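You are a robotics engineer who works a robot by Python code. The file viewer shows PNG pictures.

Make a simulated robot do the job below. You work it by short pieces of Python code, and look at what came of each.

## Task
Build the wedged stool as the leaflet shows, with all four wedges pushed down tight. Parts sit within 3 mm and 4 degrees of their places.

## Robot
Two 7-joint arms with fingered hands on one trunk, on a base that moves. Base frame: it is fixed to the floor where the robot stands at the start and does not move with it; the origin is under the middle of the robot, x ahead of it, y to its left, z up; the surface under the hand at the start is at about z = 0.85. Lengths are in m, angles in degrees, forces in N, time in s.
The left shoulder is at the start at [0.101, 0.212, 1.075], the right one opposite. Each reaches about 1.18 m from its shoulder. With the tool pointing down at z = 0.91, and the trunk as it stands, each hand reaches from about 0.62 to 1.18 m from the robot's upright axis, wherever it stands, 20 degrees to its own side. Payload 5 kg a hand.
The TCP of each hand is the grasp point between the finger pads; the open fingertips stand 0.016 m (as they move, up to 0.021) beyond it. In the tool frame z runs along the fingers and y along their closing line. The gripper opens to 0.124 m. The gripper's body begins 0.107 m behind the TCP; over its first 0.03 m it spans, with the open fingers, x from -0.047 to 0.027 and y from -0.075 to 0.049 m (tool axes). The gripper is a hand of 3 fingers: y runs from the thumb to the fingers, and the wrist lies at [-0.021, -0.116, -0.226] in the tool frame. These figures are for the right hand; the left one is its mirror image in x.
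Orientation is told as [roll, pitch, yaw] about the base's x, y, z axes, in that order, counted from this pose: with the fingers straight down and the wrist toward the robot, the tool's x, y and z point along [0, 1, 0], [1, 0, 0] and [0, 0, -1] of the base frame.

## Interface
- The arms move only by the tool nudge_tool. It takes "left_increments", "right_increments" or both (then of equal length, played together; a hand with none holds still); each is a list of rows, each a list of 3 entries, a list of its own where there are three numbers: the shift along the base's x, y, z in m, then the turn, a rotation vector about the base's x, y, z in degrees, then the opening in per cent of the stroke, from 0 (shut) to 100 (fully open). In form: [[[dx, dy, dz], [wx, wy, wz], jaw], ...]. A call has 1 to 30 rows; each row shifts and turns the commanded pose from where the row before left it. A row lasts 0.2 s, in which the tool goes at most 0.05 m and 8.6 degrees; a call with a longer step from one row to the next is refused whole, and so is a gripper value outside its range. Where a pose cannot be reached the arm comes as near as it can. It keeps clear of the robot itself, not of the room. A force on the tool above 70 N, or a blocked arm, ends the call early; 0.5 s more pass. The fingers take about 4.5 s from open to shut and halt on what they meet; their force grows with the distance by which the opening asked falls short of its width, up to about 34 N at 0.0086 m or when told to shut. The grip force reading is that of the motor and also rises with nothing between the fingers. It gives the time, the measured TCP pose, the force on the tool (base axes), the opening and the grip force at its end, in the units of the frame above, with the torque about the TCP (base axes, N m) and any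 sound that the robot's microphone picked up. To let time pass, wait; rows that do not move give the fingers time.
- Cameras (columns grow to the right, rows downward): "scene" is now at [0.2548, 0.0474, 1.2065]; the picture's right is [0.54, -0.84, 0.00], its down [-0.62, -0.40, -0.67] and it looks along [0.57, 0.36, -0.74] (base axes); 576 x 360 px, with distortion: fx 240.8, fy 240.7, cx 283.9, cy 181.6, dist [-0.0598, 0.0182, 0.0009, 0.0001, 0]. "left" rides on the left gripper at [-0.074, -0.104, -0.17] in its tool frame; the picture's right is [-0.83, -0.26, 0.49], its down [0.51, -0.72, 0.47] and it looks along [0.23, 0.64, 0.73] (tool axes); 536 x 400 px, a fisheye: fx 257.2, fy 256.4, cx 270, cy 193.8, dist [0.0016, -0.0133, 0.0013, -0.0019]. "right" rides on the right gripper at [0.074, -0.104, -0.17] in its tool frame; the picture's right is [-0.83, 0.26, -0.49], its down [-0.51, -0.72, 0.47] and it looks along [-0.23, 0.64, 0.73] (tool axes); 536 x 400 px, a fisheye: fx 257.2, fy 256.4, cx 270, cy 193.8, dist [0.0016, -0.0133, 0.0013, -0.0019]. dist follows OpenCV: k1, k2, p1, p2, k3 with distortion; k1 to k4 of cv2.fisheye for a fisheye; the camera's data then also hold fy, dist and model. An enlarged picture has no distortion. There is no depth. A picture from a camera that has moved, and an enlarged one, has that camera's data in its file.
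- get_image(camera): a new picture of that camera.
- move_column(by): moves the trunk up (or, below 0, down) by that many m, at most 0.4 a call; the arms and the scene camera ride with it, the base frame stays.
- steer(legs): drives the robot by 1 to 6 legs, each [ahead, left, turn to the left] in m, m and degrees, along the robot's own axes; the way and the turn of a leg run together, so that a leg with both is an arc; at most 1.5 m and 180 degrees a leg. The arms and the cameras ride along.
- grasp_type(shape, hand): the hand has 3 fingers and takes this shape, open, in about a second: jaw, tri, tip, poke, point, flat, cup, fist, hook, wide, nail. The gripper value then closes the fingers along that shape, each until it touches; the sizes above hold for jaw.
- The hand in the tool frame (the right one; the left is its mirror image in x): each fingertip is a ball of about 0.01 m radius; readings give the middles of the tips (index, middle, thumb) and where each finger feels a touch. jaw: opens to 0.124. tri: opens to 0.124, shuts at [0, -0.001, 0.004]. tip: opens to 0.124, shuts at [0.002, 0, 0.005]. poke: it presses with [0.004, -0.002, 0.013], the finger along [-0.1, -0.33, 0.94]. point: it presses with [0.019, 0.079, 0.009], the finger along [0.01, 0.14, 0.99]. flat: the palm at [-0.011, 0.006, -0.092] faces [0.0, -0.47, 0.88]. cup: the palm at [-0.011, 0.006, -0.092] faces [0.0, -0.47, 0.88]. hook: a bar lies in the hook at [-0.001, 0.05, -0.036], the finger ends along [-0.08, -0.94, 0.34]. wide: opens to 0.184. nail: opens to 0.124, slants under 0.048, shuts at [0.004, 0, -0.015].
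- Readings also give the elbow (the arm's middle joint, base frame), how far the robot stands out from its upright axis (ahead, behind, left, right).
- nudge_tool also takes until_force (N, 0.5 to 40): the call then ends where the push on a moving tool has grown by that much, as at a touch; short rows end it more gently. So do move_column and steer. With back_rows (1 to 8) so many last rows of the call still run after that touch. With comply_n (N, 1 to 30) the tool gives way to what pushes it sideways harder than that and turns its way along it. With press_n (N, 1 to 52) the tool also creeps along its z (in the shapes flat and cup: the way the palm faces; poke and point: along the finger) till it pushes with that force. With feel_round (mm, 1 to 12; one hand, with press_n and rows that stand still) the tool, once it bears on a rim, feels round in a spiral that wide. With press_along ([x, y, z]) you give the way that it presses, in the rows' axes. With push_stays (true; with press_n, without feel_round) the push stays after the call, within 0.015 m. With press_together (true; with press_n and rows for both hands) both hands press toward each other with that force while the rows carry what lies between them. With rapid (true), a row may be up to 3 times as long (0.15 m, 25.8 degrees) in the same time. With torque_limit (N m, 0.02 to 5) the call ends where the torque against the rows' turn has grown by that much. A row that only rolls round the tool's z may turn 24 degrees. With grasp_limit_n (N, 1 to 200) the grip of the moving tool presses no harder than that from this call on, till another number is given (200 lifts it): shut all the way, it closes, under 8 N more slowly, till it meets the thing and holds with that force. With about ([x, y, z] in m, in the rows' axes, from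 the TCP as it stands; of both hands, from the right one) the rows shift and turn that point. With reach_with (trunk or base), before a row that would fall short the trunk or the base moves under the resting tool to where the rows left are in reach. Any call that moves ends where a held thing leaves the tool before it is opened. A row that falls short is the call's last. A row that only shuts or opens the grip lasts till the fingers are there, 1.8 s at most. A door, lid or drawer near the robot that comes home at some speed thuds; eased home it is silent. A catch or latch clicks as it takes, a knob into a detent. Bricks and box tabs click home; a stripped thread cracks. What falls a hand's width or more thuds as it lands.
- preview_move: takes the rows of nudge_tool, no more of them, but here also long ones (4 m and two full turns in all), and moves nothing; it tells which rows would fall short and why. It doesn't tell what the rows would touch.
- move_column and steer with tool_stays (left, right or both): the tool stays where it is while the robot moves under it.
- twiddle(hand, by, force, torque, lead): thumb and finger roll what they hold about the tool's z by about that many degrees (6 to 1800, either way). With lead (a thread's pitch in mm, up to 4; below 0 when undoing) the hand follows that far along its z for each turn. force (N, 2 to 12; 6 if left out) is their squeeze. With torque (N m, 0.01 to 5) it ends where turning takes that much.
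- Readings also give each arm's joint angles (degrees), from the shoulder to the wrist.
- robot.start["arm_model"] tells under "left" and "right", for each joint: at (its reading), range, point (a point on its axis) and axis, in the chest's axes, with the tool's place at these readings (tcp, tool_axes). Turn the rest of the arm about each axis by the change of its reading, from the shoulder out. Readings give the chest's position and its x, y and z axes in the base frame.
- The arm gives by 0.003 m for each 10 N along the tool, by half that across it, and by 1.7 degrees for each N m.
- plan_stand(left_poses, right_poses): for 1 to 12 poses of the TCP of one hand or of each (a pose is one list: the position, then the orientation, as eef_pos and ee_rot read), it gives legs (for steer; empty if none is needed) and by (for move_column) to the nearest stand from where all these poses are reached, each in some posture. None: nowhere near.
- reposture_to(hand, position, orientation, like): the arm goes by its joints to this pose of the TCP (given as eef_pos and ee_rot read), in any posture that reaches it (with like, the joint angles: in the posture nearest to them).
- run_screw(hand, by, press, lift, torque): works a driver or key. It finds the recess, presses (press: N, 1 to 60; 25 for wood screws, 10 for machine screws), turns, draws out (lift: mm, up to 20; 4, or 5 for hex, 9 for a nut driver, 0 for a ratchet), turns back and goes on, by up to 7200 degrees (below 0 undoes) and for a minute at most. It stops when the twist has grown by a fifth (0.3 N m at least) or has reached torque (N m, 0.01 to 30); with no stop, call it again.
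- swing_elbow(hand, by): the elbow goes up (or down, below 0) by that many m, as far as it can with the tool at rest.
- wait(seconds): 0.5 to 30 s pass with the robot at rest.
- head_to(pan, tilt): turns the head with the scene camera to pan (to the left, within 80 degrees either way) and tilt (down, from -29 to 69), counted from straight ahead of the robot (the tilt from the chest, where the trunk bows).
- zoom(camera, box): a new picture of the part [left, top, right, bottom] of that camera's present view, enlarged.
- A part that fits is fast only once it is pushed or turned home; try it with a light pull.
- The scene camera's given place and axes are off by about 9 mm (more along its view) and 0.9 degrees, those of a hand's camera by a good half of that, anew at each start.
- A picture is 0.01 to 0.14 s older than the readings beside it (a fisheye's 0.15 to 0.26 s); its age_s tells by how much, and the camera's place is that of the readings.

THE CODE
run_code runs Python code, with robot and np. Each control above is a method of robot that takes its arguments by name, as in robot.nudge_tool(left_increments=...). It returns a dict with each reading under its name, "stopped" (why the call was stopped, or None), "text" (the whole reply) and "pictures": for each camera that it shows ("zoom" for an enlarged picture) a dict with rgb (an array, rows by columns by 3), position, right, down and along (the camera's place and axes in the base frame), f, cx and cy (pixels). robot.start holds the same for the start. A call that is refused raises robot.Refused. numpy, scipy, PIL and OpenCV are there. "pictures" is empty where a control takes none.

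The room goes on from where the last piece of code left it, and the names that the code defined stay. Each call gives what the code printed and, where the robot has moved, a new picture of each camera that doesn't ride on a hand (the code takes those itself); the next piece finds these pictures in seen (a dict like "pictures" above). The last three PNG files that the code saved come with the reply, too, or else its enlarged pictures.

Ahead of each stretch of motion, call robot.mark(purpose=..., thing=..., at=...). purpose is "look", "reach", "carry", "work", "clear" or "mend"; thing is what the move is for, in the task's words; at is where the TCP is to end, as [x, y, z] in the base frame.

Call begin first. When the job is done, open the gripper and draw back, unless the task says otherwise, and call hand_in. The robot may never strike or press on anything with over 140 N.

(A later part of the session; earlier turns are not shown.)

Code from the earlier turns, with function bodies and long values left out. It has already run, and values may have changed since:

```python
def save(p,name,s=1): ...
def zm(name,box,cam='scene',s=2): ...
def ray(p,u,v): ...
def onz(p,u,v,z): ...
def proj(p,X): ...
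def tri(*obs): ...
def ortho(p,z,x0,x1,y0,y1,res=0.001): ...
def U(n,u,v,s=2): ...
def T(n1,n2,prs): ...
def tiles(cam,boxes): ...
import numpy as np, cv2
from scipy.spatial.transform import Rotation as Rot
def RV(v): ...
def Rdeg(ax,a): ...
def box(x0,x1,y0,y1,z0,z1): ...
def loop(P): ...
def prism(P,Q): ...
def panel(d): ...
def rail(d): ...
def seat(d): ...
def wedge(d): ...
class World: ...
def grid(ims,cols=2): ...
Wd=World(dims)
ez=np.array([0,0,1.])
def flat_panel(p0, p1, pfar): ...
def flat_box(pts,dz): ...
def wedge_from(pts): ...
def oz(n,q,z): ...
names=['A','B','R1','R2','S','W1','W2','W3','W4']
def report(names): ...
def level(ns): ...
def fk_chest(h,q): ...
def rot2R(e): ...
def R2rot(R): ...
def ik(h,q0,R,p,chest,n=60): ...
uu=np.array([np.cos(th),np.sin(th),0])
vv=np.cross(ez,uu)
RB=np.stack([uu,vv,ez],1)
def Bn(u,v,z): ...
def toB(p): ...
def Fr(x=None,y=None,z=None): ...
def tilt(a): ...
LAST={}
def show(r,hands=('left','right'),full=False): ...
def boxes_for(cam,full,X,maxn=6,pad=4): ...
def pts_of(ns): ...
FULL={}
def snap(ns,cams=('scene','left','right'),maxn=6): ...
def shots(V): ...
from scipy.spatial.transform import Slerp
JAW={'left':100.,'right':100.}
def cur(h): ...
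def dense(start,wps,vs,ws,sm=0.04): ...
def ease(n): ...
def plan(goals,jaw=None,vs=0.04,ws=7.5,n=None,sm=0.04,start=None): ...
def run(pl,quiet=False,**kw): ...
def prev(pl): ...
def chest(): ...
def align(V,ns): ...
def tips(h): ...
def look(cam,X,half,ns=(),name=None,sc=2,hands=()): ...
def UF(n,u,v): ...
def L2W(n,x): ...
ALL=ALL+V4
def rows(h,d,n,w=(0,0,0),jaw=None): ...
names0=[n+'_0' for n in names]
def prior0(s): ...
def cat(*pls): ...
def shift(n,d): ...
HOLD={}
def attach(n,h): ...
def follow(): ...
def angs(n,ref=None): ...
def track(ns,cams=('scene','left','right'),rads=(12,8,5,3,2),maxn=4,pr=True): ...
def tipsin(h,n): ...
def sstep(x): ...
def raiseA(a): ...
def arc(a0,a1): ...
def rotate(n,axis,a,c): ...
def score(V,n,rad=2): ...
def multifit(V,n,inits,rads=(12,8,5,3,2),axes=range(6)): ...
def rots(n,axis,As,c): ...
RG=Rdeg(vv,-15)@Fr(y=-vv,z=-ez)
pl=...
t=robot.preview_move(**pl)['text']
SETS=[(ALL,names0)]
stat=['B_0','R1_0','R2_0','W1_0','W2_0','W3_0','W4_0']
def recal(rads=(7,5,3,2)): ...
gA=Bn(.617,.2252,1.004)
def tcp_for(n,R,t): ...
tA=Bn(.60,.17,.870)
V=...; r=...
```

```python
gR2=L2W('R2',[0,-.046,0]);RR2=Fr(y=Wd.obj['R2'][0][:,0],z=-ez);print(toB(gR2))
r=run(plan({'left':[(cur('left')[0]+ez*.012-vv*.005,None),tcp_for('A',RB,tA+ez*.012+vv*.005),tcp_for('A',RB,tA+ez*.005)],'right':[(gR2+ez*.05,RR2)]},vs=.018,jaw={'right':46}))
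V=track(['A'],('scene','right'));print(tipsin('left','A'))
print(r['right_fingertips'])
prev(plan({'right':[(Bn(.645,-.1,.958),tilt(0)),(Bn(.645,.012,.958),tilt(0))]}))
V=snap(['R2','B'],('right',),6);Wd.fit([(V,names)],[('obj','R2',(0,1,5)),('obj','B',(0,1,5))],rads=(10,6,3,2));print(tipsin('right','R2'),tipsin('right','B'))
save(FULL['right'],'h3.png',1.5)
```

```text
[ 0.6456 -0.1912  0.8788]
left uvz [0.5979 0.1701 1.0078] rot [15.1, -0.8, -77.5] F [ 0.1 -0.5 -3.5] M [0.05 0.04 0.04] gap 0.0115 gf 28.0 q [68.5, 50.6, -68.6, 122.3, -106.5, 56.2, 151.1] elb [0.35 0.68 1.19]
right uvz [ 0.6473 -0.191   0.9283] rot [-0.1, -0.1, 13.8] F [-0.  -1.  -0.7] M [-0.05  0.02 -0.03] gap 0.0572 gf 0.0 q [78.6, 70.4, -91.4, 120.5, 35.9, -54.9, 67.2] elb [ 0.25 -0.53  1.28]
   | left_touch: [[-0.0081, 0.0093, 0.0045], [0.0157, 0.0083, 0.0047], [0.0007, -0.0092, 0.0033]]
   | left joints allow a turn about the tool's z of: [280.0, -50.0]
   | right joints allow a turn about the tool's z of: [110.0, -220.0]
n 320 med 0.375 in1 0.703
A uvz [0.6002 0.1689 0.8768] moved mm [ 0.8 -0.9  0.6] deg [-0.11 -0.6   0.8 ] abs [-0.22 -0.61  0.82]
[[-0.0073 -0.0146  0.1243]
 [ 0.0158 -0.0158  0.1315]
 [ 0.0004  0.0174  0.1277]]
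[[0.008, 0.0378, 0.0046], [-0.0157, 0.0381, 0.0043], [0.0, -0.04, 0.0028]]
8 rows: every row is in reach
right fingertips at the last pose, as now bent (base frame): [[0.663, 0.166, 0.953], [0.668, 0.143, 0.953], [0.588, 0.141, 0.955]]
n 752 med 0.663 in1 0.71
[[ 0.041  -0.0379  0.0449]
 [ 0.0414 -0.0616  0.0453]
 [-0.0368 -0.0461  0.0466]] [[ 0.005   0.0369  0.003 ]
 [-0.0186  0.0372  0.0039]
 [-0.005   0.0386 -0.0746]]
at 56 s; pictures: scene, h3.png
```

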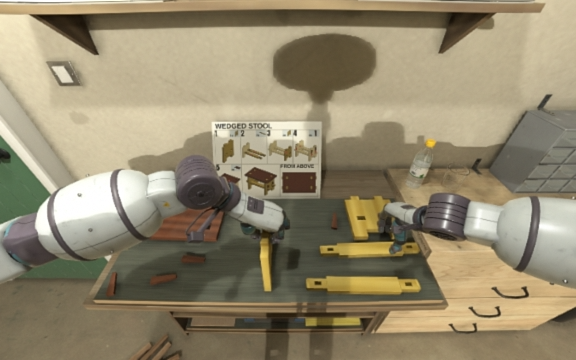

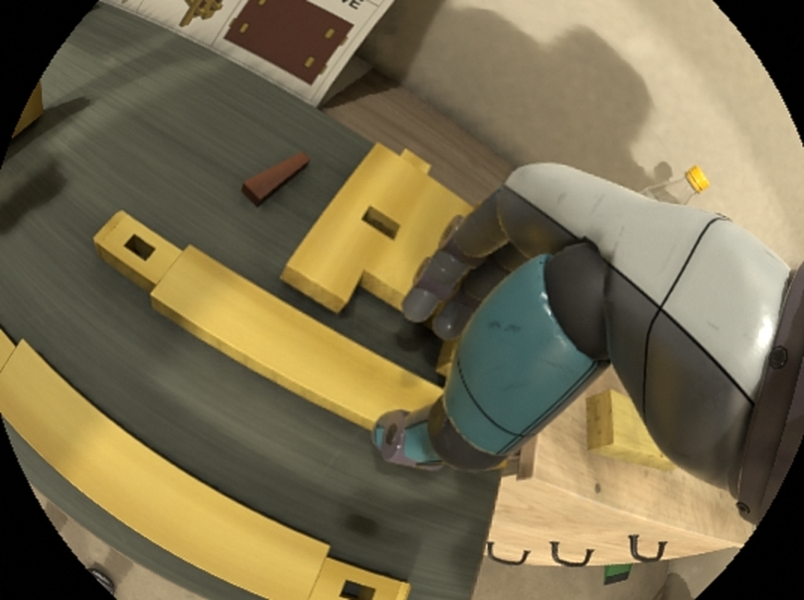

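```python
r=run(rows('left',[0,0,-.012],8,w=vv*.6),until_force=11)
robot.mark(purpose='reach',thing='first rail',at=gR2.tolist())
d=-RR2[:,1]*.0018
r=run(rows('right',d+[0,0,-.028],3),quiet=True)
r=run(rows('right',[0,0,.8878-cur('right')[0][2]],4),until_force=4)
r=run(rows('right',[0,0,0],2,jaw=0),grasp_limit_n=20);print(r['right_fingertips'])
V=track(['R2'],('right',));print(tipsin('right','R2'));V=track(['A'],('scene',))
look('right',cur('right')[0],90,name='h2',ns=['R2'],hands=['right']);
```

```text
STOPPED: stopped in row 8 (left hand): the force on the tool changed by as much as was asked; the commanded pose now lies on the row's line, as far along as the tool got
left uvz [0.5983 0.1705 1.0024] rot [14.6, -0.7, -77.4] F [ 0.7  1.4 -1. ] M [ 0.    0.   -0.03] gap 0.0115 gf 27.7 q [68.6, 50.6, -69.4, 121.6, -106.0, 55.6, 150.7] elb [0.35 0.68 1.19]
   | left_touch: [[-0.007, 0.0084, 0.0053], [0.0158, 0.0087, 0.0044], [0.0005, -0.009, 0.0032]]
   | left joints allow a turn about the tool's z of: [280.0, -50.0]
   | stopped in row 8 (left hand): the force on the tool changed by as much as was asked; the commanded pose now lies on the row's line, as far along as the tool got
right uvz [ 0.6455 -0.1903  0.8879] rot [-0.1, -0.2, 13.8] F [ 0.  -0.4  0.4] M [-0.04 -0.   -0.05] gap 0.0569 gf 0.1 q [74.6, 68.8, -91.9, 118.0, 31.4, -52.5, 69.6] elb [ 0.25 -0.53  1.27]
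   | left_touch: [[-0.007, 0.0094, 0.0048], [0.0161, 0.0086, 0.0035], [0.0009, -0.0091, 0.0028]]
   | right_touch: [-, [-0.0161, 0.0652, -0.0076], -]
   | right joints allow a turn about the tool's z of: [120.0, -40.0]
right uvz [ 0.6457 -0.1901  0.8877] rot [-0.1, -0.2, 13.8] F [-0.2  0.  -0.1] M [-0.   -0.01  0.01] gap 0.0373 gf 20.3 q [74.6, 68.8, -91.9, 118.0, 31.4, -52.5, 69.5] elb [ 0.25 -0.53  1.27]
   | left_mean force: [0.38, 0.21, -0.14]
   | left_touch: [[-0.0075, 0.0086, 0.005], [0.0155, 0.009, 0.0044], [0.0007, -0.0092, 0.0029]]
   | right_mean force: [-0.03, 0.05, 0.17]
   | right_touch: [[0.0076, 0.0189, 0.0051], [-0.0152, 0.0197, 0.0057], [0.0008, -0.0229, 0.0024]]
   | right joints allow a turn about the tool's z of: [120.0, -40.0]
[[0.0081, 0.0262, 0.0056], [-0.0142, 0.026, 0.0056], [0.0002, -0.0308, 0.0028]]
n 558 med 0.152 in1 0.952
R2 uvz [ 0.6458 -0.1454  0.8782] moved mm [ 2.7 -0.4 -0.6] deg [ 0.42 -0.47  0.03] abs [ 0.41 -0.48  1.3 ]
[[ 0.0251 -0.0365  0.0041]
 [ 0.025  -0.0588  0.0043]
 [-0.0318 -0.0445  0.0072]]
n 189 med 0.184 in1 0.963
A uvz [0.5986 0.1696 0.8768] moved mm [-0.8  0.4  5.4] deg [ 0.36 -1.08 -1.01] abs [ 0.14 -1.2  -0.09]
at 62 s; pictures: scene, h2.png
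```

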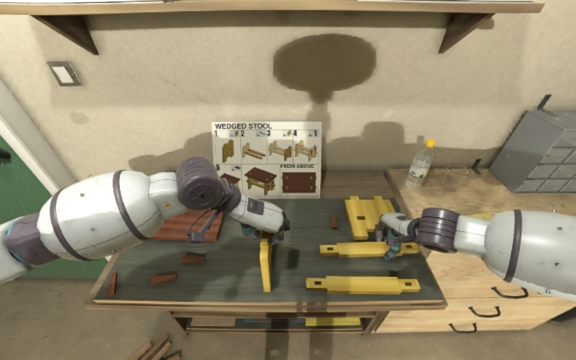

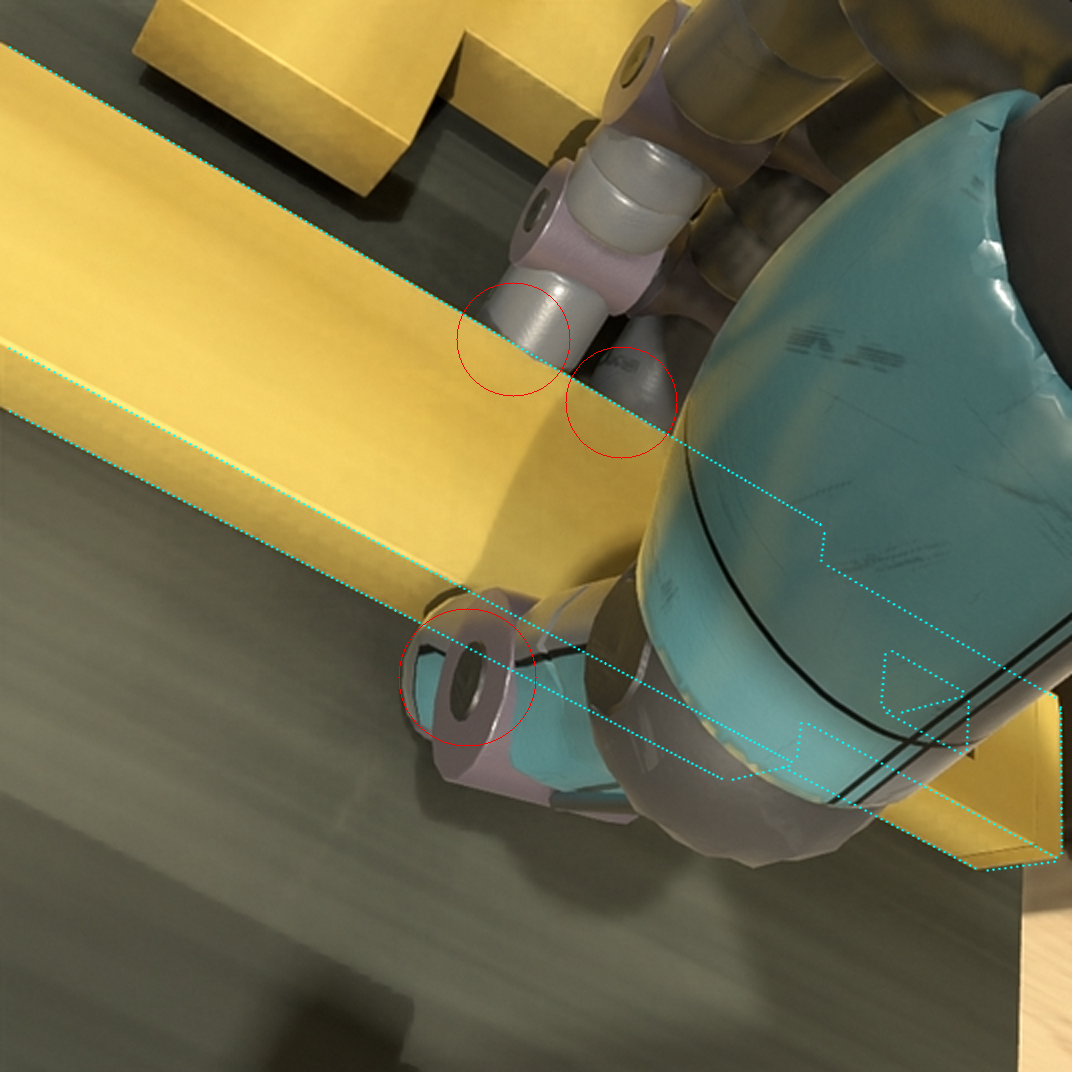

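```python
del HOLD['A'];Wd.obj['A']=(RB.copy(),Bn(.600,.1695,.870));attach('R2','right')
pre=tcp_for('R2',RB,Bn(.645,-.018,.949))
robot.mark(purpose='carry',thing='first rail',at=(pre[0]+vv*.078).tolist())
pl=plan({'right':[(cur('right')[0]+ez*.035,None),(pre[0]-vv*.04,pre[1]),pre],'left':[(cur('left')[0]-ez*.0035,None)]},vs=.025)
r=run(pl)
def standing(n,z=.870,sz=.0007): return lambda s:np.r_[s.obj[n][0][:2,2]/.002,(s.obj[n][1][2]-z)/sz]
follow()
V=snap(['A','R2'],('scene','right'),6)
for c in ('scene','right'):
    Wd.fit([([p for p in V if p['cam']==c],names)],[('obj','A'),('obj','R2')],rads=(14,8,5,3,2),prior=standing('A'))
    print(c,[(toB(Wd.obj[n][1]),angs(n)) for n in ('A','R2')],'tip in A',(L2W('R2',[0,.159,0])-Wd.obj['A'][1])@Wd.obj['A'][0])
look('right',L2W('A',[.045,-.02,.079]),60,name='h2',ns=['A','R2']);look('scene',L2W('A',[.045,-.04,.079]),70,name='h1',ns=['A','R2']);
```

```text
right uvz [ 0.6432 -0.0633  0.9587] rot [-0.5, 0.6, 12.4] F [ 0.  -0.9 -0.9] M [-0.08 -0.02  0.02] gap 0.0368 gf 20.2 q [79.4, 57.4, -89.1, 124.6, 34.6, -71.4, 76.5] elb [ 0.34 -0.48  1.25]
left uvz [0.598  0.1703 1.002 ] rot [14.7, -0.8, -77.4] F [0.8 0.7 7.7] M [-0.01 -0.02  0.04] gap 0.0116 gf 28.6 q [68.2, 50.6, -69.5, 121.5, -106.2, 55.4, 150.6] elb [0.35 0.68 1.19]
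   | left_touch: [[-0.0071, 0.0094, 0.005], [0.0163, 0.0092, 0.0041], [0.0018, -0.0095, 0.0027]]
   | right_touch: [[0.0081, 0.0192, 0.005], [-0.0148, 0.0191, 0.0054], [0.0002, -0.0234, 0.0031]]
   | left joints allow a turn about the tool's z of: [280.0, -50.0]
   | right joints allow a turn about the tool's z of: [100.0, -230.0]
n 499 med 0.174 in1 0.988
scene [(array([0.6005, 0.1698, 0.8701]), array([ 0.03, -0.08, -0.13])), (array([ 0.642 , -0.0173,  0.9498]), array([-1.36,  1.15, -0.14]))] tip in A [ 0.042  -0.028   0.0759]
n 1155 med 0.292 in1 0.909
right [(array([0.5994, 0.1704, 0.8723]), array([0.2 , 0.08, 0.49])), (array([ 0.6431, -0.017 ,  0.9478]), array([-1.04,  0.62,  0.09]))] tip in A [ 0.0431 -0.0286  0.0727]
at 64 s; pictures: scene, h2.png, h1.png
```

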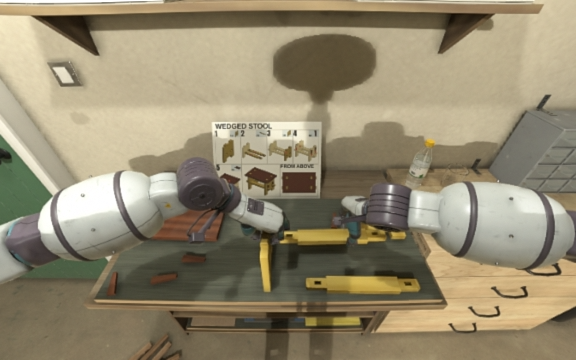

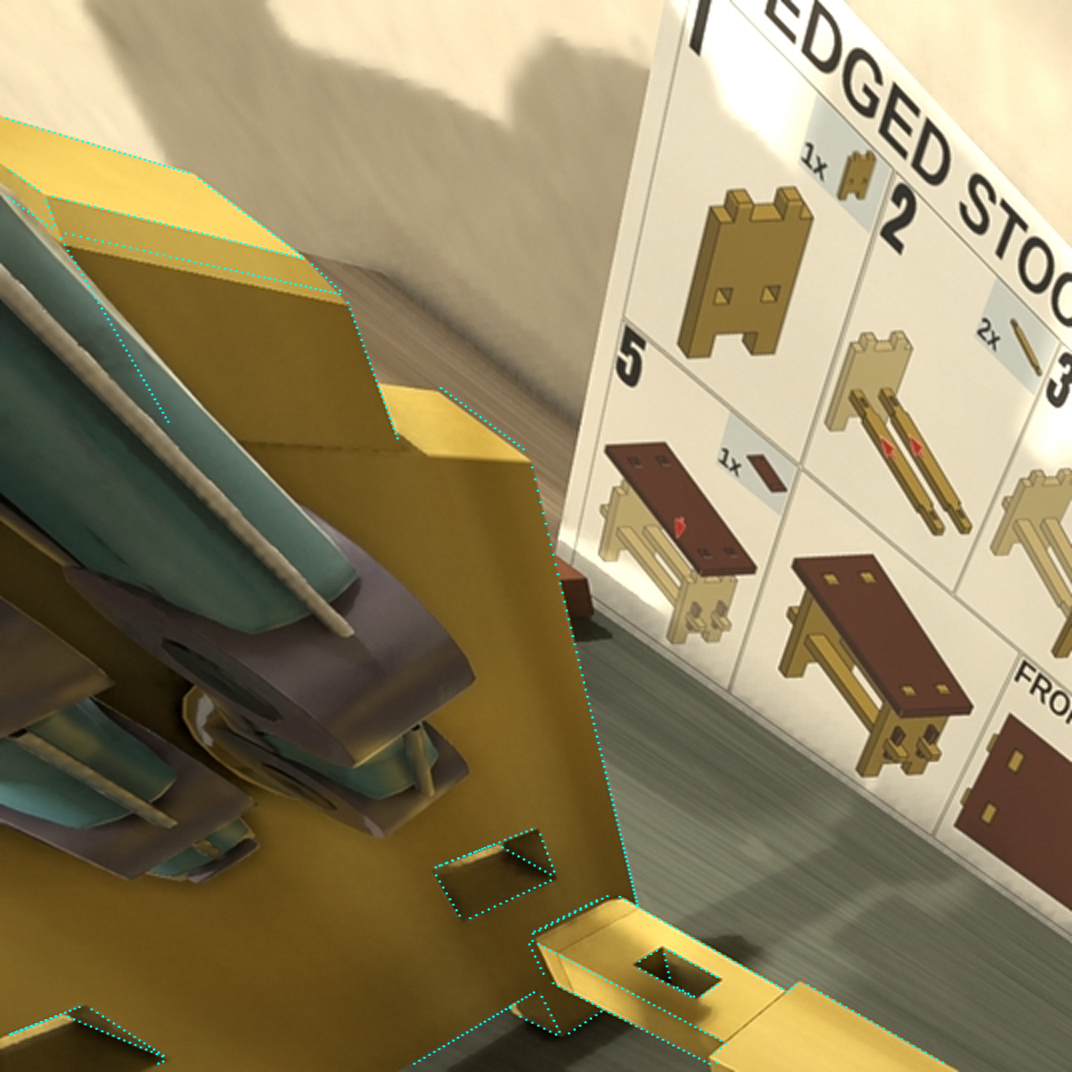

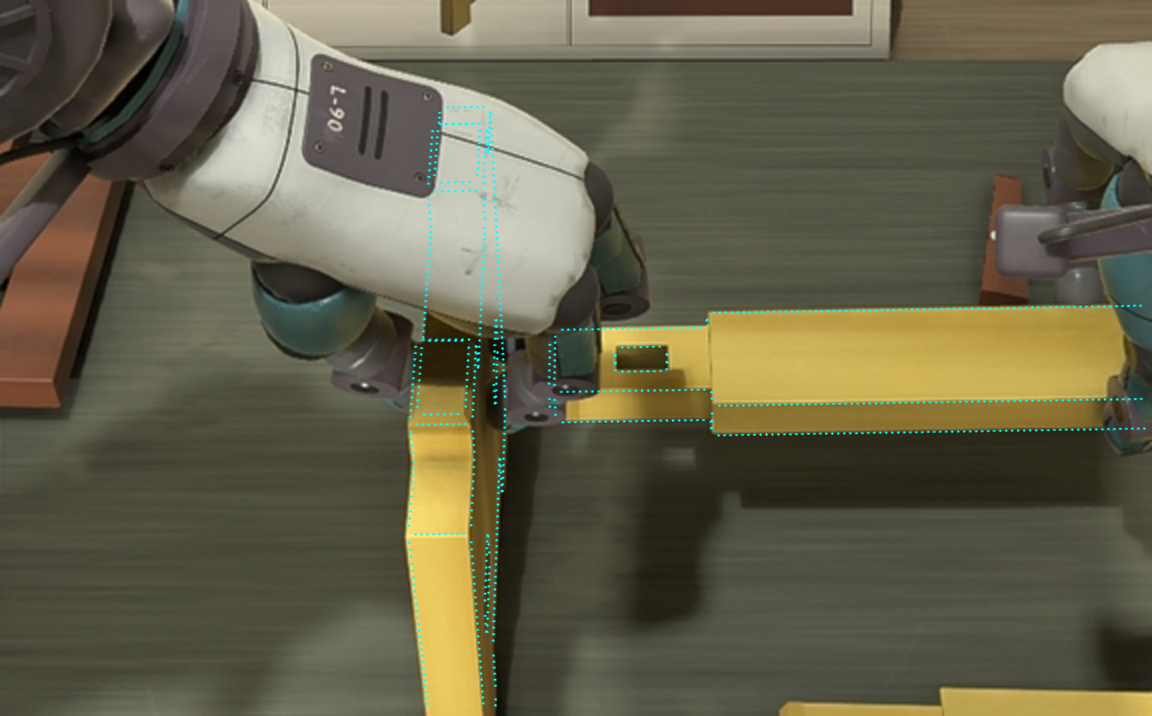

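```python
V+=[p for p in snap(['A','R2'],('left',),6)]
def joint(V,ns,rads=(8,5,3,2),prior=None,extra=()):
    sh=[s for s in shots(V) if s[0]!='scene']
    Wd.fit([(V,names)],[('obj',n) for n in ns]+[('shot',s) for s in sh]+list(extra),rads=rads,prior=prior)
    for s in sh: print(s,np.round(Wd.shot[s]*1000,1))
def rel(n,x,m): return (L2W(n,x)-Wd.obj[m][1])@Wd.obj[m][0]
def relang(n,m): return np.round(np.degrees(Rot.from_matrix(Wd.obj[m][0].T@Wd.obj[n][0]).as_rotvec()),2)
Wd.obj['B']=Wd.obj['B_0']
joint(V,['A','R2'],prior=standing('A'));print(rel('R2',[0,.159,0],'A'),relang('R2','A'),toB(Wd.obj['A'][1]))
d0=dict(Wd.d)
joint(V,['A','R2'],prior=standing('A'),extra=[('dim',k) for k in 'p_c p_T p_th p_tt p_tw p_hw p_hh r_c r_l r_t r_w r_T r_W'.split()]);print(rel('R2',[0,.159,0],'A'),relang('R2','A'),toB(Wd.obj['A'][1]))
print({k:round(float(v)*1000,2) for k,v in Wd.d.items()})
save(grid([Wd.draw(p,['A','R2'],1) for p in V if p['cam']=='right'],3),'g.png');save(grid([Wd.draw(p,['A','R2'],1) for p in V if p['cam']=='left'],3),'g2.png')
```

```text
n 3084 med 0.349 in1 0.837
('left', 26) [-0.5 -0.2  0.2 -1.   0.2  1.6]
('right', 25) [ 0.  -0.   1.  -0.9  3.5 -1.1]
[ 0.043  -0.0291  0.0733] [-1.22  0.76  0.18] [0.6005 0.17   0.871 ]
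n 3206 med 0.298 in1 0.868
('left', 26) [-0.5 -0.  -0.1 -1.4  0.7  1.7]
('right', 25) [ 0.4  0.1  0.8 -0.6  3.7 -1.6]
[ 0.043  -0.0294  0.0741] [-1.34  0.73  0.02] [0.6008 0.17   0.8697]
{'p_W': 170.0, 'p_H': 170.0, 'p_T': 17.78, 'p_nw': 80.15, 'p_nh': 29.95, 'p_hx': 45.0, 'p_hz': 79.0, 'p_hw': 29.47, 'p_hh': 19.8, 'p_tx': 45.0, 'p_tw': 30.56, 'p_tt': 19.01, 'p_th': 20.24, 'p_c': 2.54, 'r_L': 201.38, 'r_W': 41.92, 'r_T': 17.29, 'r_w': 28.0, 'r_t': 17.84, 'r_l': 56.91, 'r_c': 1.13, 'r_s0': 15.37, 'r_s1': 34.33, 'r_s2': 34.35, 'r_sw': 10.94, 's_W': 190.0, 's_L': 300.0, 's_T': 17.04, 's_hx': 45.0, 's_hy': 110.02, 's_hw': 30.92, 's_hl': 19.54, 'w_L': 70.24, 'w_T': 9.9, 'w_w0': 10.6, 'w_w1': 20.16, 'w_c': 3.0, 'w_k': 1.0}
at 64 s; pictures: g.png, g2.png
```

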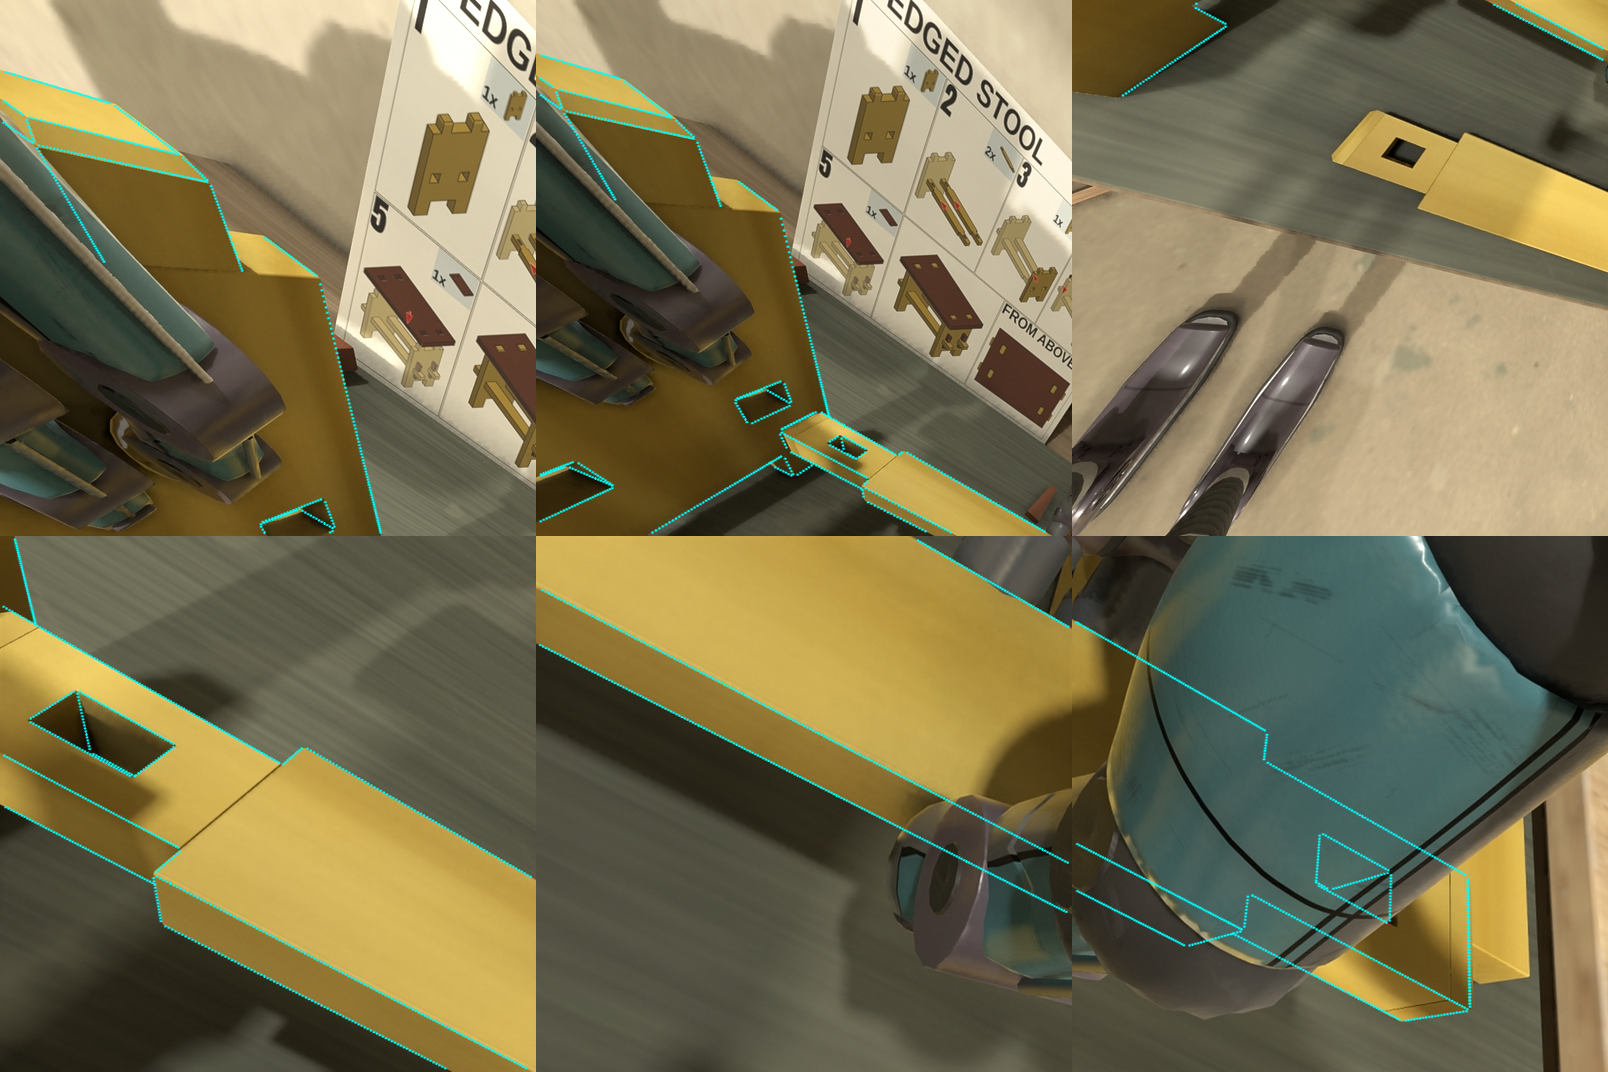

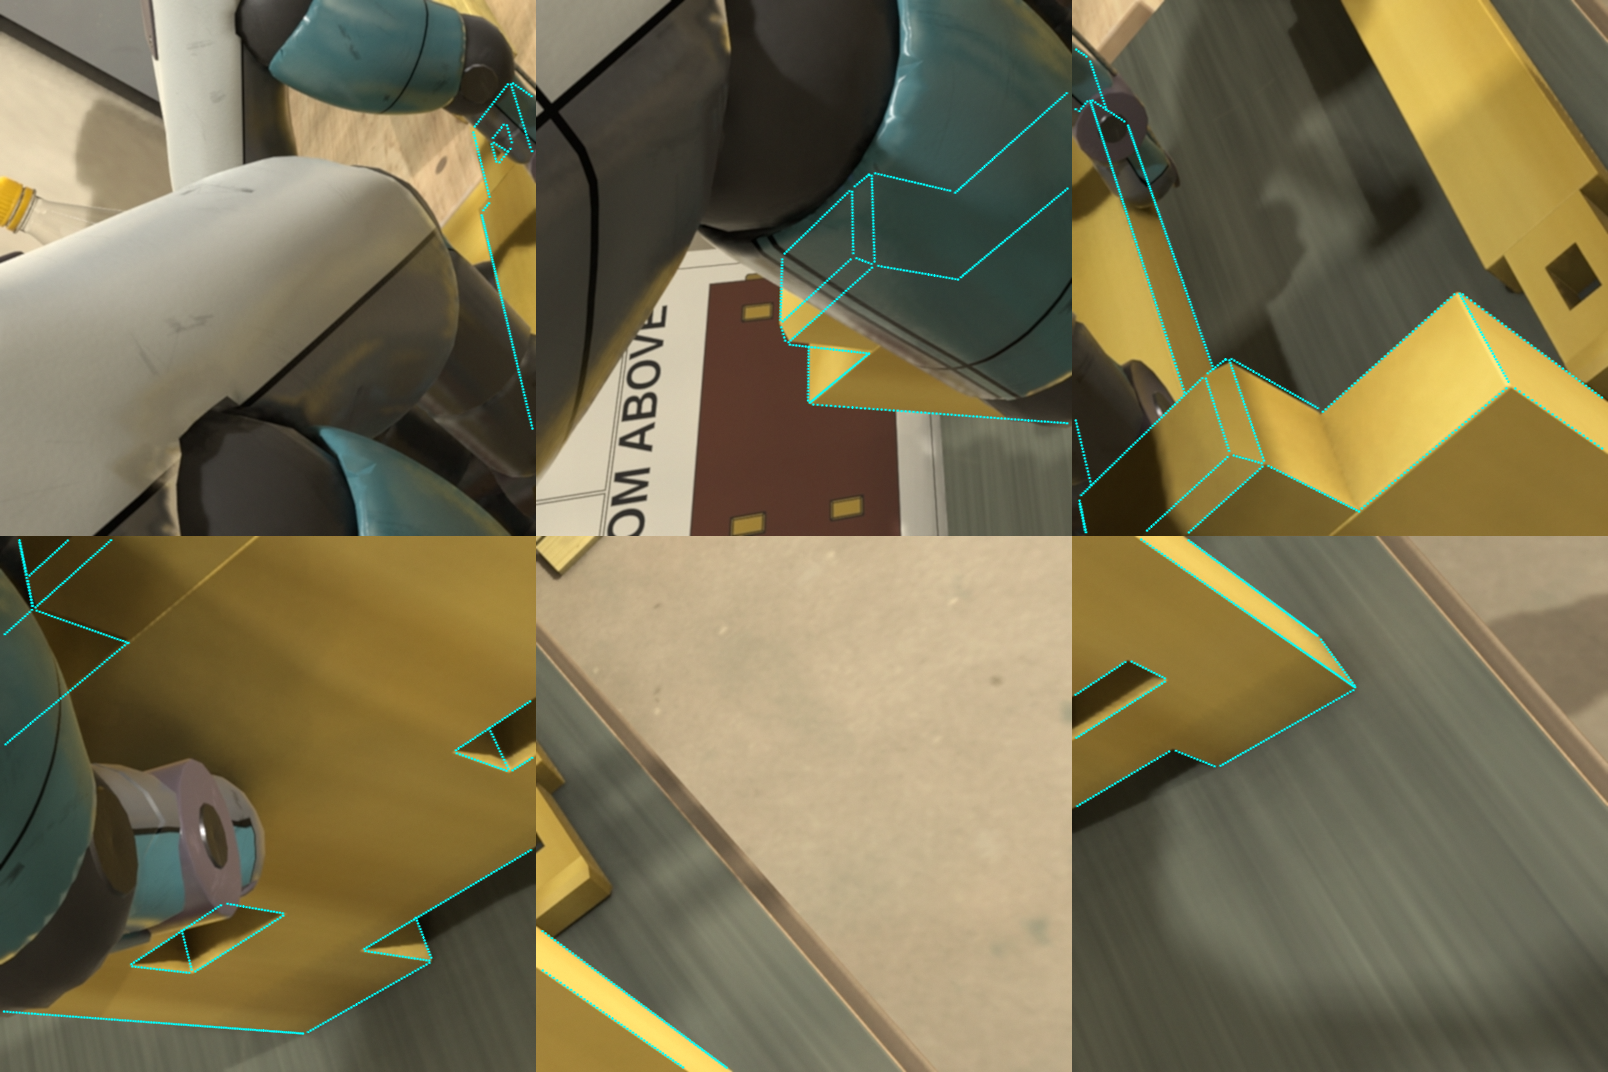

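```python
Wd.d.update(d0);Wd.d.update(p_T=.0178,p_tt=.018,p_tw=.0302,p_th=.0199,p_c=.0025,p_hw=.0292,p_hh=.0193,r_l=.058,r_T=.0174,r_t=.0178)
joint(V,['A','R2'],prior=standing('A'));print(rel('R2',[0,.159,0],'A'),relang('R2','A'))
attach('R2','right')
def goal_in(n,m,x,Rrel=np.eye(3)): return tcp_for(n,Wd.obj[m][0]@Rrel,L2W(m,x))
r=run(plan({'right':[goal_in('R2','A',[.045,-.013-.159,.0788])]},vs=.008))
follow();V=snap(['A','R2'],maxn=5);joint(V,['A','R2'],prior=standing('A'));print(rel('R2',[0,.159,0],'A'),relang('R2','A'));attach('R2','right')
look('right',L2W('A',[.045,-.01,.079]),22,name='h2');look('left',L2W('A',[.045,0,.079]),22,name='h1');
```

```text
n 3196 med 0.345 in1 0.856
('left', 26) [-0.7 -0.1 -0.1 -1.7  1.2  1.6]
('right', 25) [ 0.1  0.1  0.8 -0.3  4.2 -1.7]
[ 0.0429 -0.0294  0.0742] [-1.3   0.71  0.06]
right uvz [ 0.6444 -0.0463  0.96  ] rot [0.8, -0.4, 12.4] F [ 0.8  0.8 -0.8] M [-0.06  0.01 -0.02] gap 0.0368 gf 20.1 q [79.6, 56.1, -89.6, 124.8, 33.2, -71.4, 78.7] elb [ 0.35 -0.47  1.25]
   | left_touch: [[-0.0076, 0.0095, 0.0041], [0.0161, 0.0085, 0.0043], [0.0009, -0.0083, 0.0029]]
   | right_touch: [[0.0085, 0.0189, 0.0048], [-0.0151, 0.0194, 0.0056], [0.0001, -0.0227, 0.003]]
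   | right joints allow a turn about the tool's z of: [100.0, -240.0]
n 2568 med 0.286 in1 0.905
('left', 27) [-0.4  0.1  0.  -0.9  0.9  1. ]
('right', 27) [-0.2  1.3 -0.  -2.5  0.  -0.6]
[ 0.0443 -0.012   0.0788] [-0.56 -0.04  0.01]
at 66 s; pictures: scene, h2.png, h1.png
```

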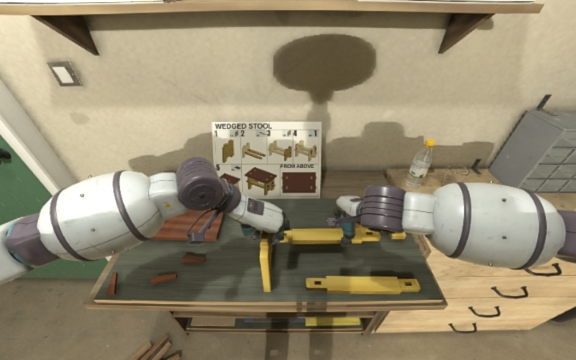

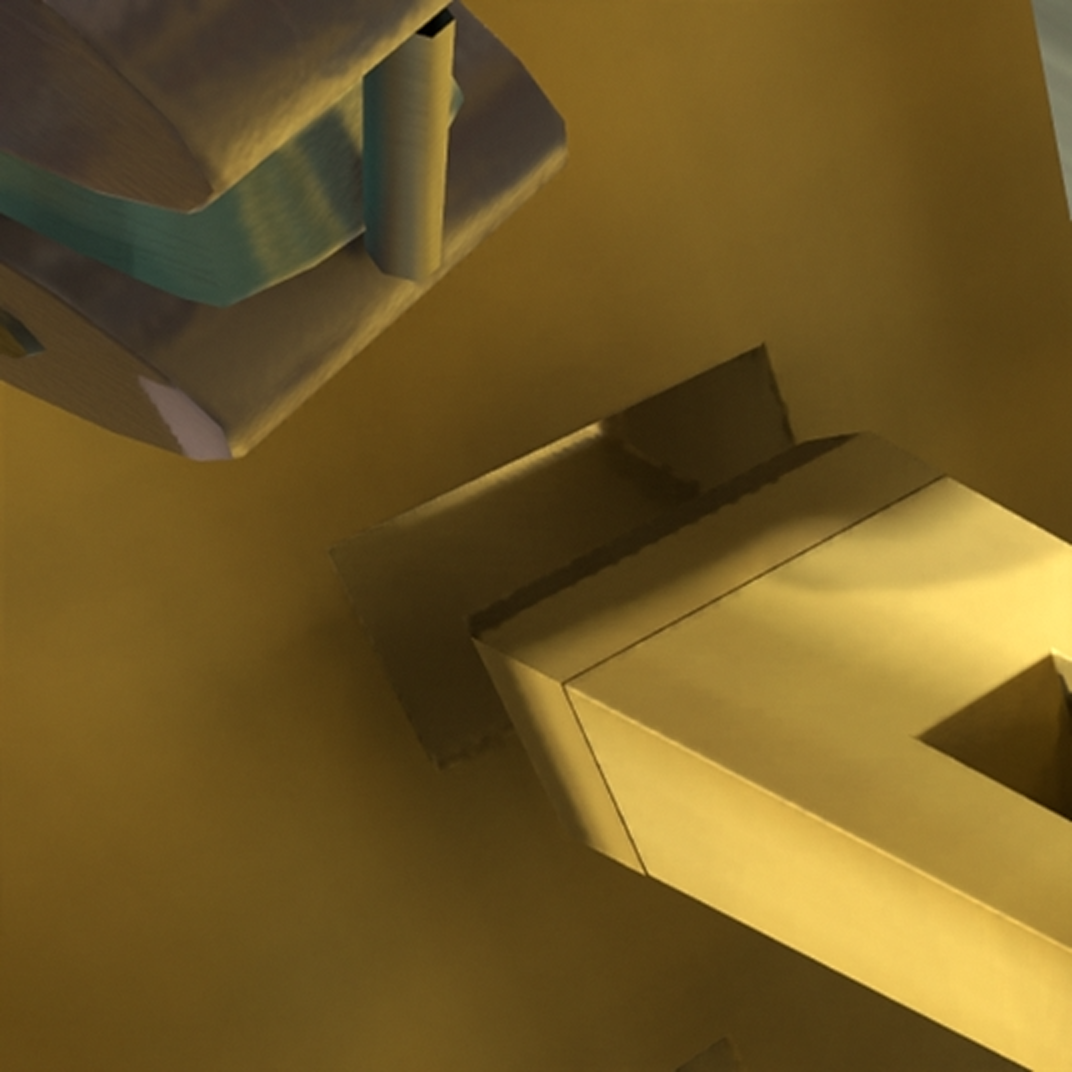

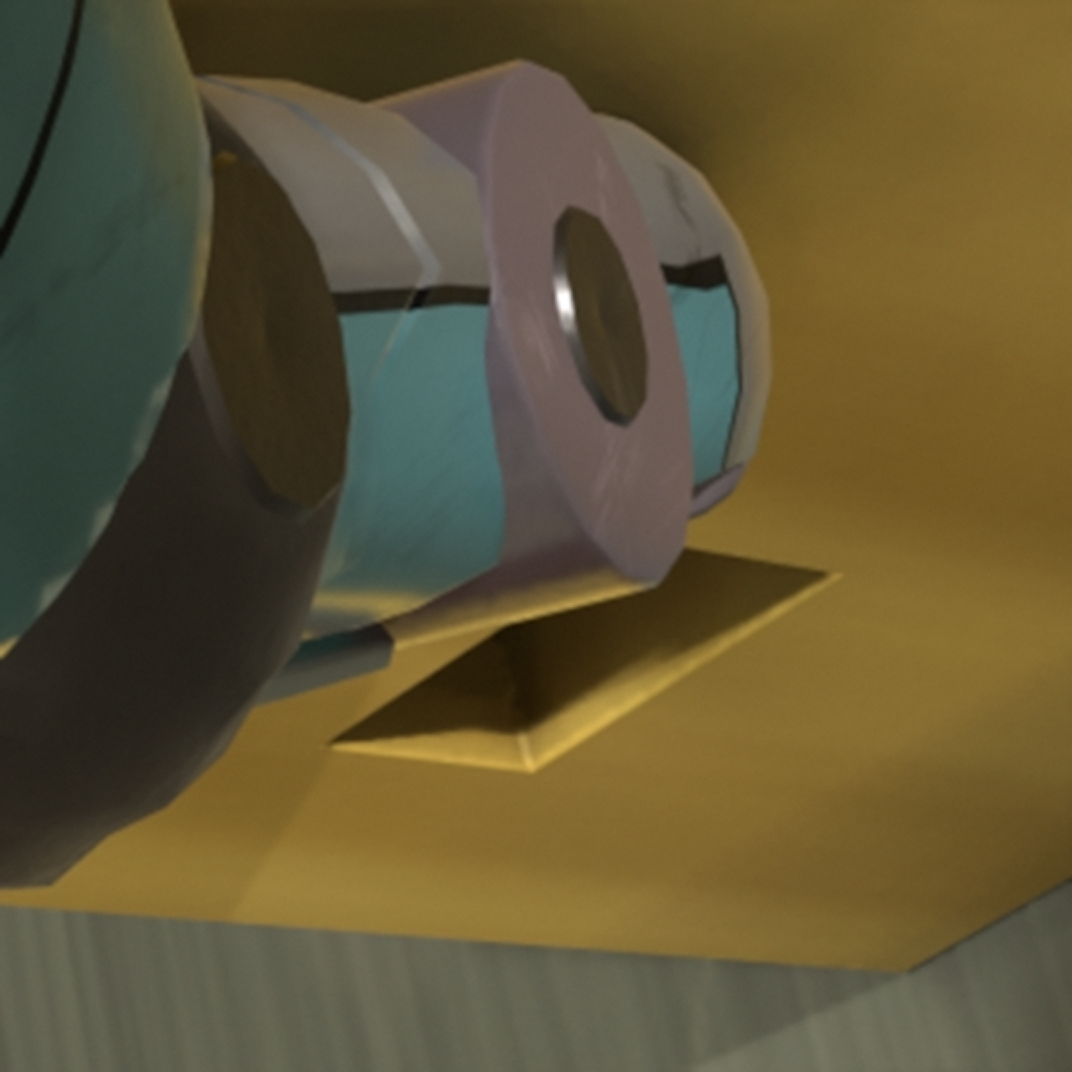

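```python
ya=Wd.obj['A'][0][:,1]
robot.mark(purpose='work',thing='first rail',at=(cur('right')[0]+ya*.061).tolist())
r=run(cat(rows('right',ya*.002+uu*.0007,1),rows('right',ya*.008,4),rows('right',ya*.045,9),rows('right',ya*.009,5)),until_force=6)
follow();V=snap(['A','R2'],maxn=5);joint(V,['A','R2'],prior=standing('A'));print(rel('R2',[0,.1007,0],'A'),relang('R2','A'),toB(Wd.obj['A'][1]),angs('A'));attach('R2','right');show(r,['left'])
look('scene',L2W('A',[.045,-.04,.1]),70,name='h2',ns=['A','R2']);look('left',L2W('A',[.045,0,.079]),60,name='h1',ns=['A','R2']);
```

```text
right uvz [0.6464 0.0158 0.9593] rot [0.6, -0.4, 12.2] F [ 1.3 -5.2 -1.7] M [-0.05 -0.01 -0.03] gap 0.0368 gf 19.7 q [79.6, 48.4, -89.4, 123.7, 32.1, -77.2, 82.4] elb [ 0.39 -0.43  1.23]
   | left_touch: [[-0.0072, 0.0075, 0.0052], [0.0163, 0.009, 0.0035], [0.0016, -0.0089, 0.004]]
   | right_touch: [[0.0087, 0.0189, 0.005], [-0.0162, 0.0191, 0.0053], [-0.0004, -0.0229, 0.0033]]
   | right joints allow a turn about the tool's z of: [90.0, -240.0]
n 2392 med 0.281 in1 0.896
('left', 28) [-0.4  0.1  0.3 -0.4  0.6  1.4]
('right', 28) [ 0.2  0.3 -0.  -0.2  1.  -1.2]
[ 0.0451 -0.008   0.0791] [-0.26  0.54  0.09] [0.6007 0.1702 0.8694] [-0.05 -0.06  0.01]
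left uvz [0.5979 0.1707 1.002 ] rot [14.7, -0.8, -77.3] F [0.  1.5 6.9] M [0.03 0.01 0.06] gap 0.0116 gf 28.6 q [68.4, 50.7, -69.3, 121.7, -106.2, 55.6, 150.7] elb [0.35 0.68 1.19]
   | left_touch: [[-0.0072, 0.0075, 0.0052], [0.0163, 0.009, 0.0035], [0.0016, -0.0089, 0.004]]
   | right_touch: [[0.0087, 0.0189, 0.005], [-0.0162, 0.0191, 0.0053], [-0.0004, -0.0229, 0.0033]]
   | right joints allow a turn about the tool's z of: [90.0, -240.0]
at 70 s; pictures: scene, h2.png, h1.png
```

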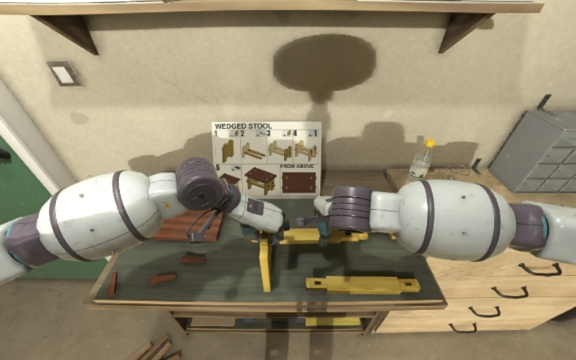

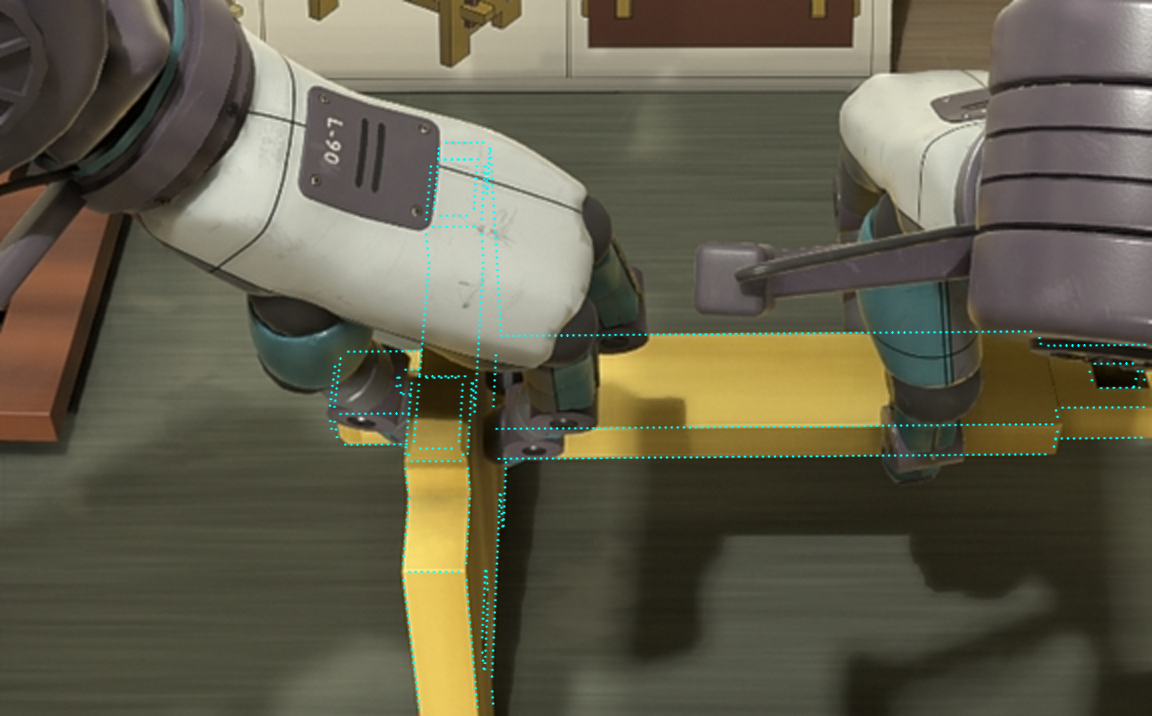

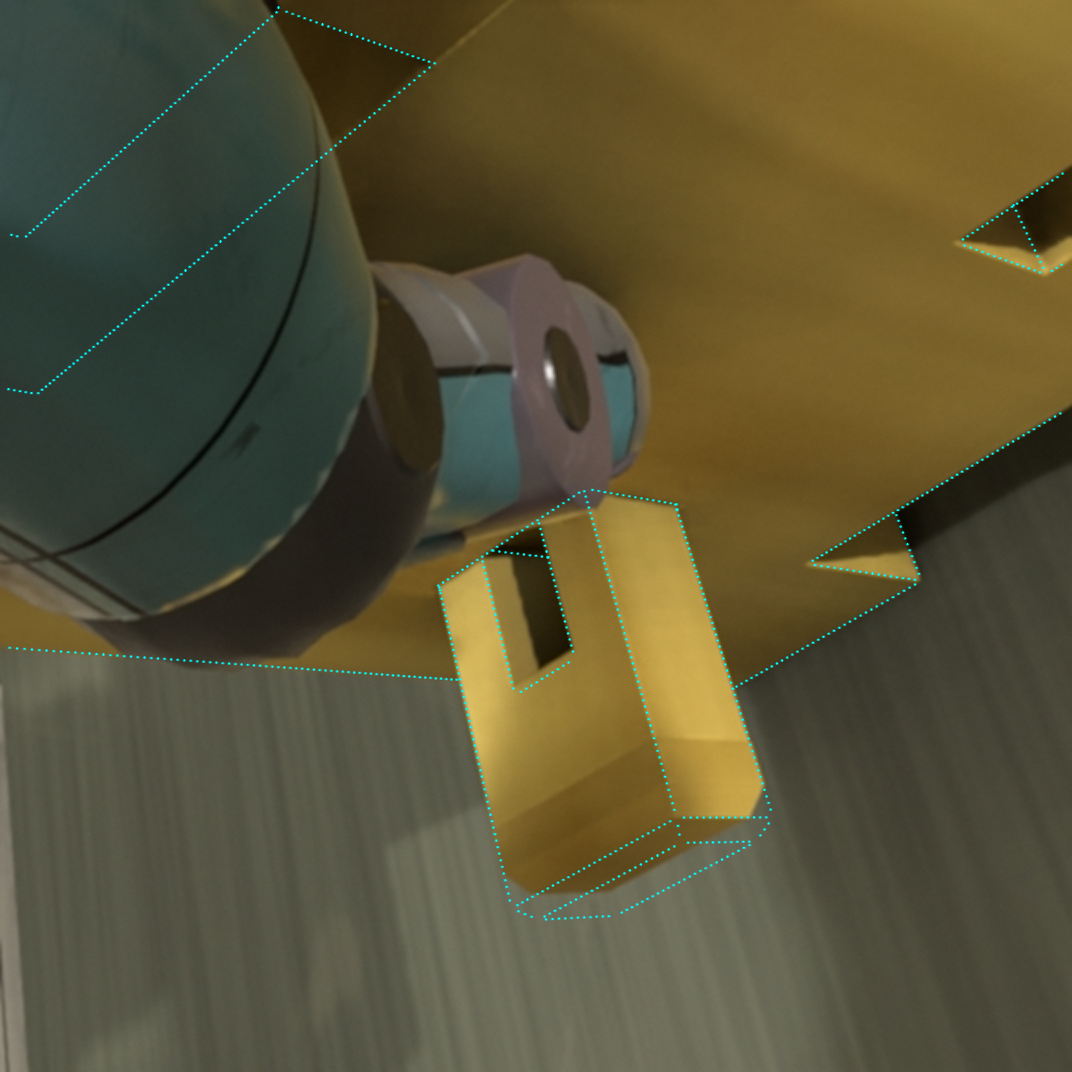

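```python
Wd.d.update(r_l=.0568,r_c=.0026)
hole=L2W('A',[.045,-.009,.07])
r=run(rows('right',-ya*.0015,5,w=uu*3.0),about=(hole-cur('right')[0]).tolist(),until_force=3)
follow();V=snap(['A','R2'],maxn=5);joint(V,['A','R2'],prior=standing('A'));print(rel('R2',[0,.1007,0],'A'),relang('R2','A'),toB(Wd.obj['A'][1]),angs('A'));attach('R2','right');show(r,['left'])
look('scene',L2W('A',[.045,-.1,.1]),90,name='h2',ns=['A','R2']);
```

```text
right uvz [0.6451 0.0151 0.9511] rot [3.6, -0.4, 12.1] F [ 1.4 -2.2  0.1] M [-0.06 -0.02 -0.06] gap 0.0368 gf 19.9 q [78.1, 49.8, -88.8, 123.6, 31.6, -73.6, 83.3] elb [ 0.38 -0.43  1.23]
   | left_touch: [[-0.0067, 0.0081, 0.0039], [0.0153, 0.0087, 0.0041], [0.0014, -0.0101, 0.004]]
   | right_touch: [[0.0085, 0.0195, 0.0059], [-0.016, 0.0189, 0.0048], [-0.0004, -0.0229, 0.0038]]
   | right joints allow a turn about the tool's z of: [90.0, -240.0]
n 2535 med 0.418 in1 0.804
('left', 29) [-0.3  0.3  0.3 -0.7  0.6  1.1]
('right', 29) [ 0.  -0.5 -0.9  1.2  3.2 -3. ]
[ 0.0445 -0.0096  0.079 ] [2.37 0.13 0.02] [0.6007 0.1703 0.8691] [ 0.01 -0.02  0.17]
left uvz [0.5978 0.1705 1.0021] rot [14.7, -0.8, -77.3] F [0.7 1.  7. ] M [-0.01 -0.03  0.04] gap 0.0107 gf 27.9 q [68.4, 50.7, -69.3, 121.7, -106.2, 55.5, 150.7] elb [0.35 0.68 1.19]
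   | left_touch: [[-0.0067, 0.0081, 0.0039], [0.0153, 0.0087, 0.0041], [0.0014, -0.0101, 0.004]]
   | right_touch: [[0.0085, 0.0195, 0.0059], [-0.016, 0.0189, 0.0048], [-0.0004, -0.0229, 0.0038]]
   | right joints allow a turn about the tool's z of: [90.0, -240.0]
at 72 s; pictures: scene, h2.png
```

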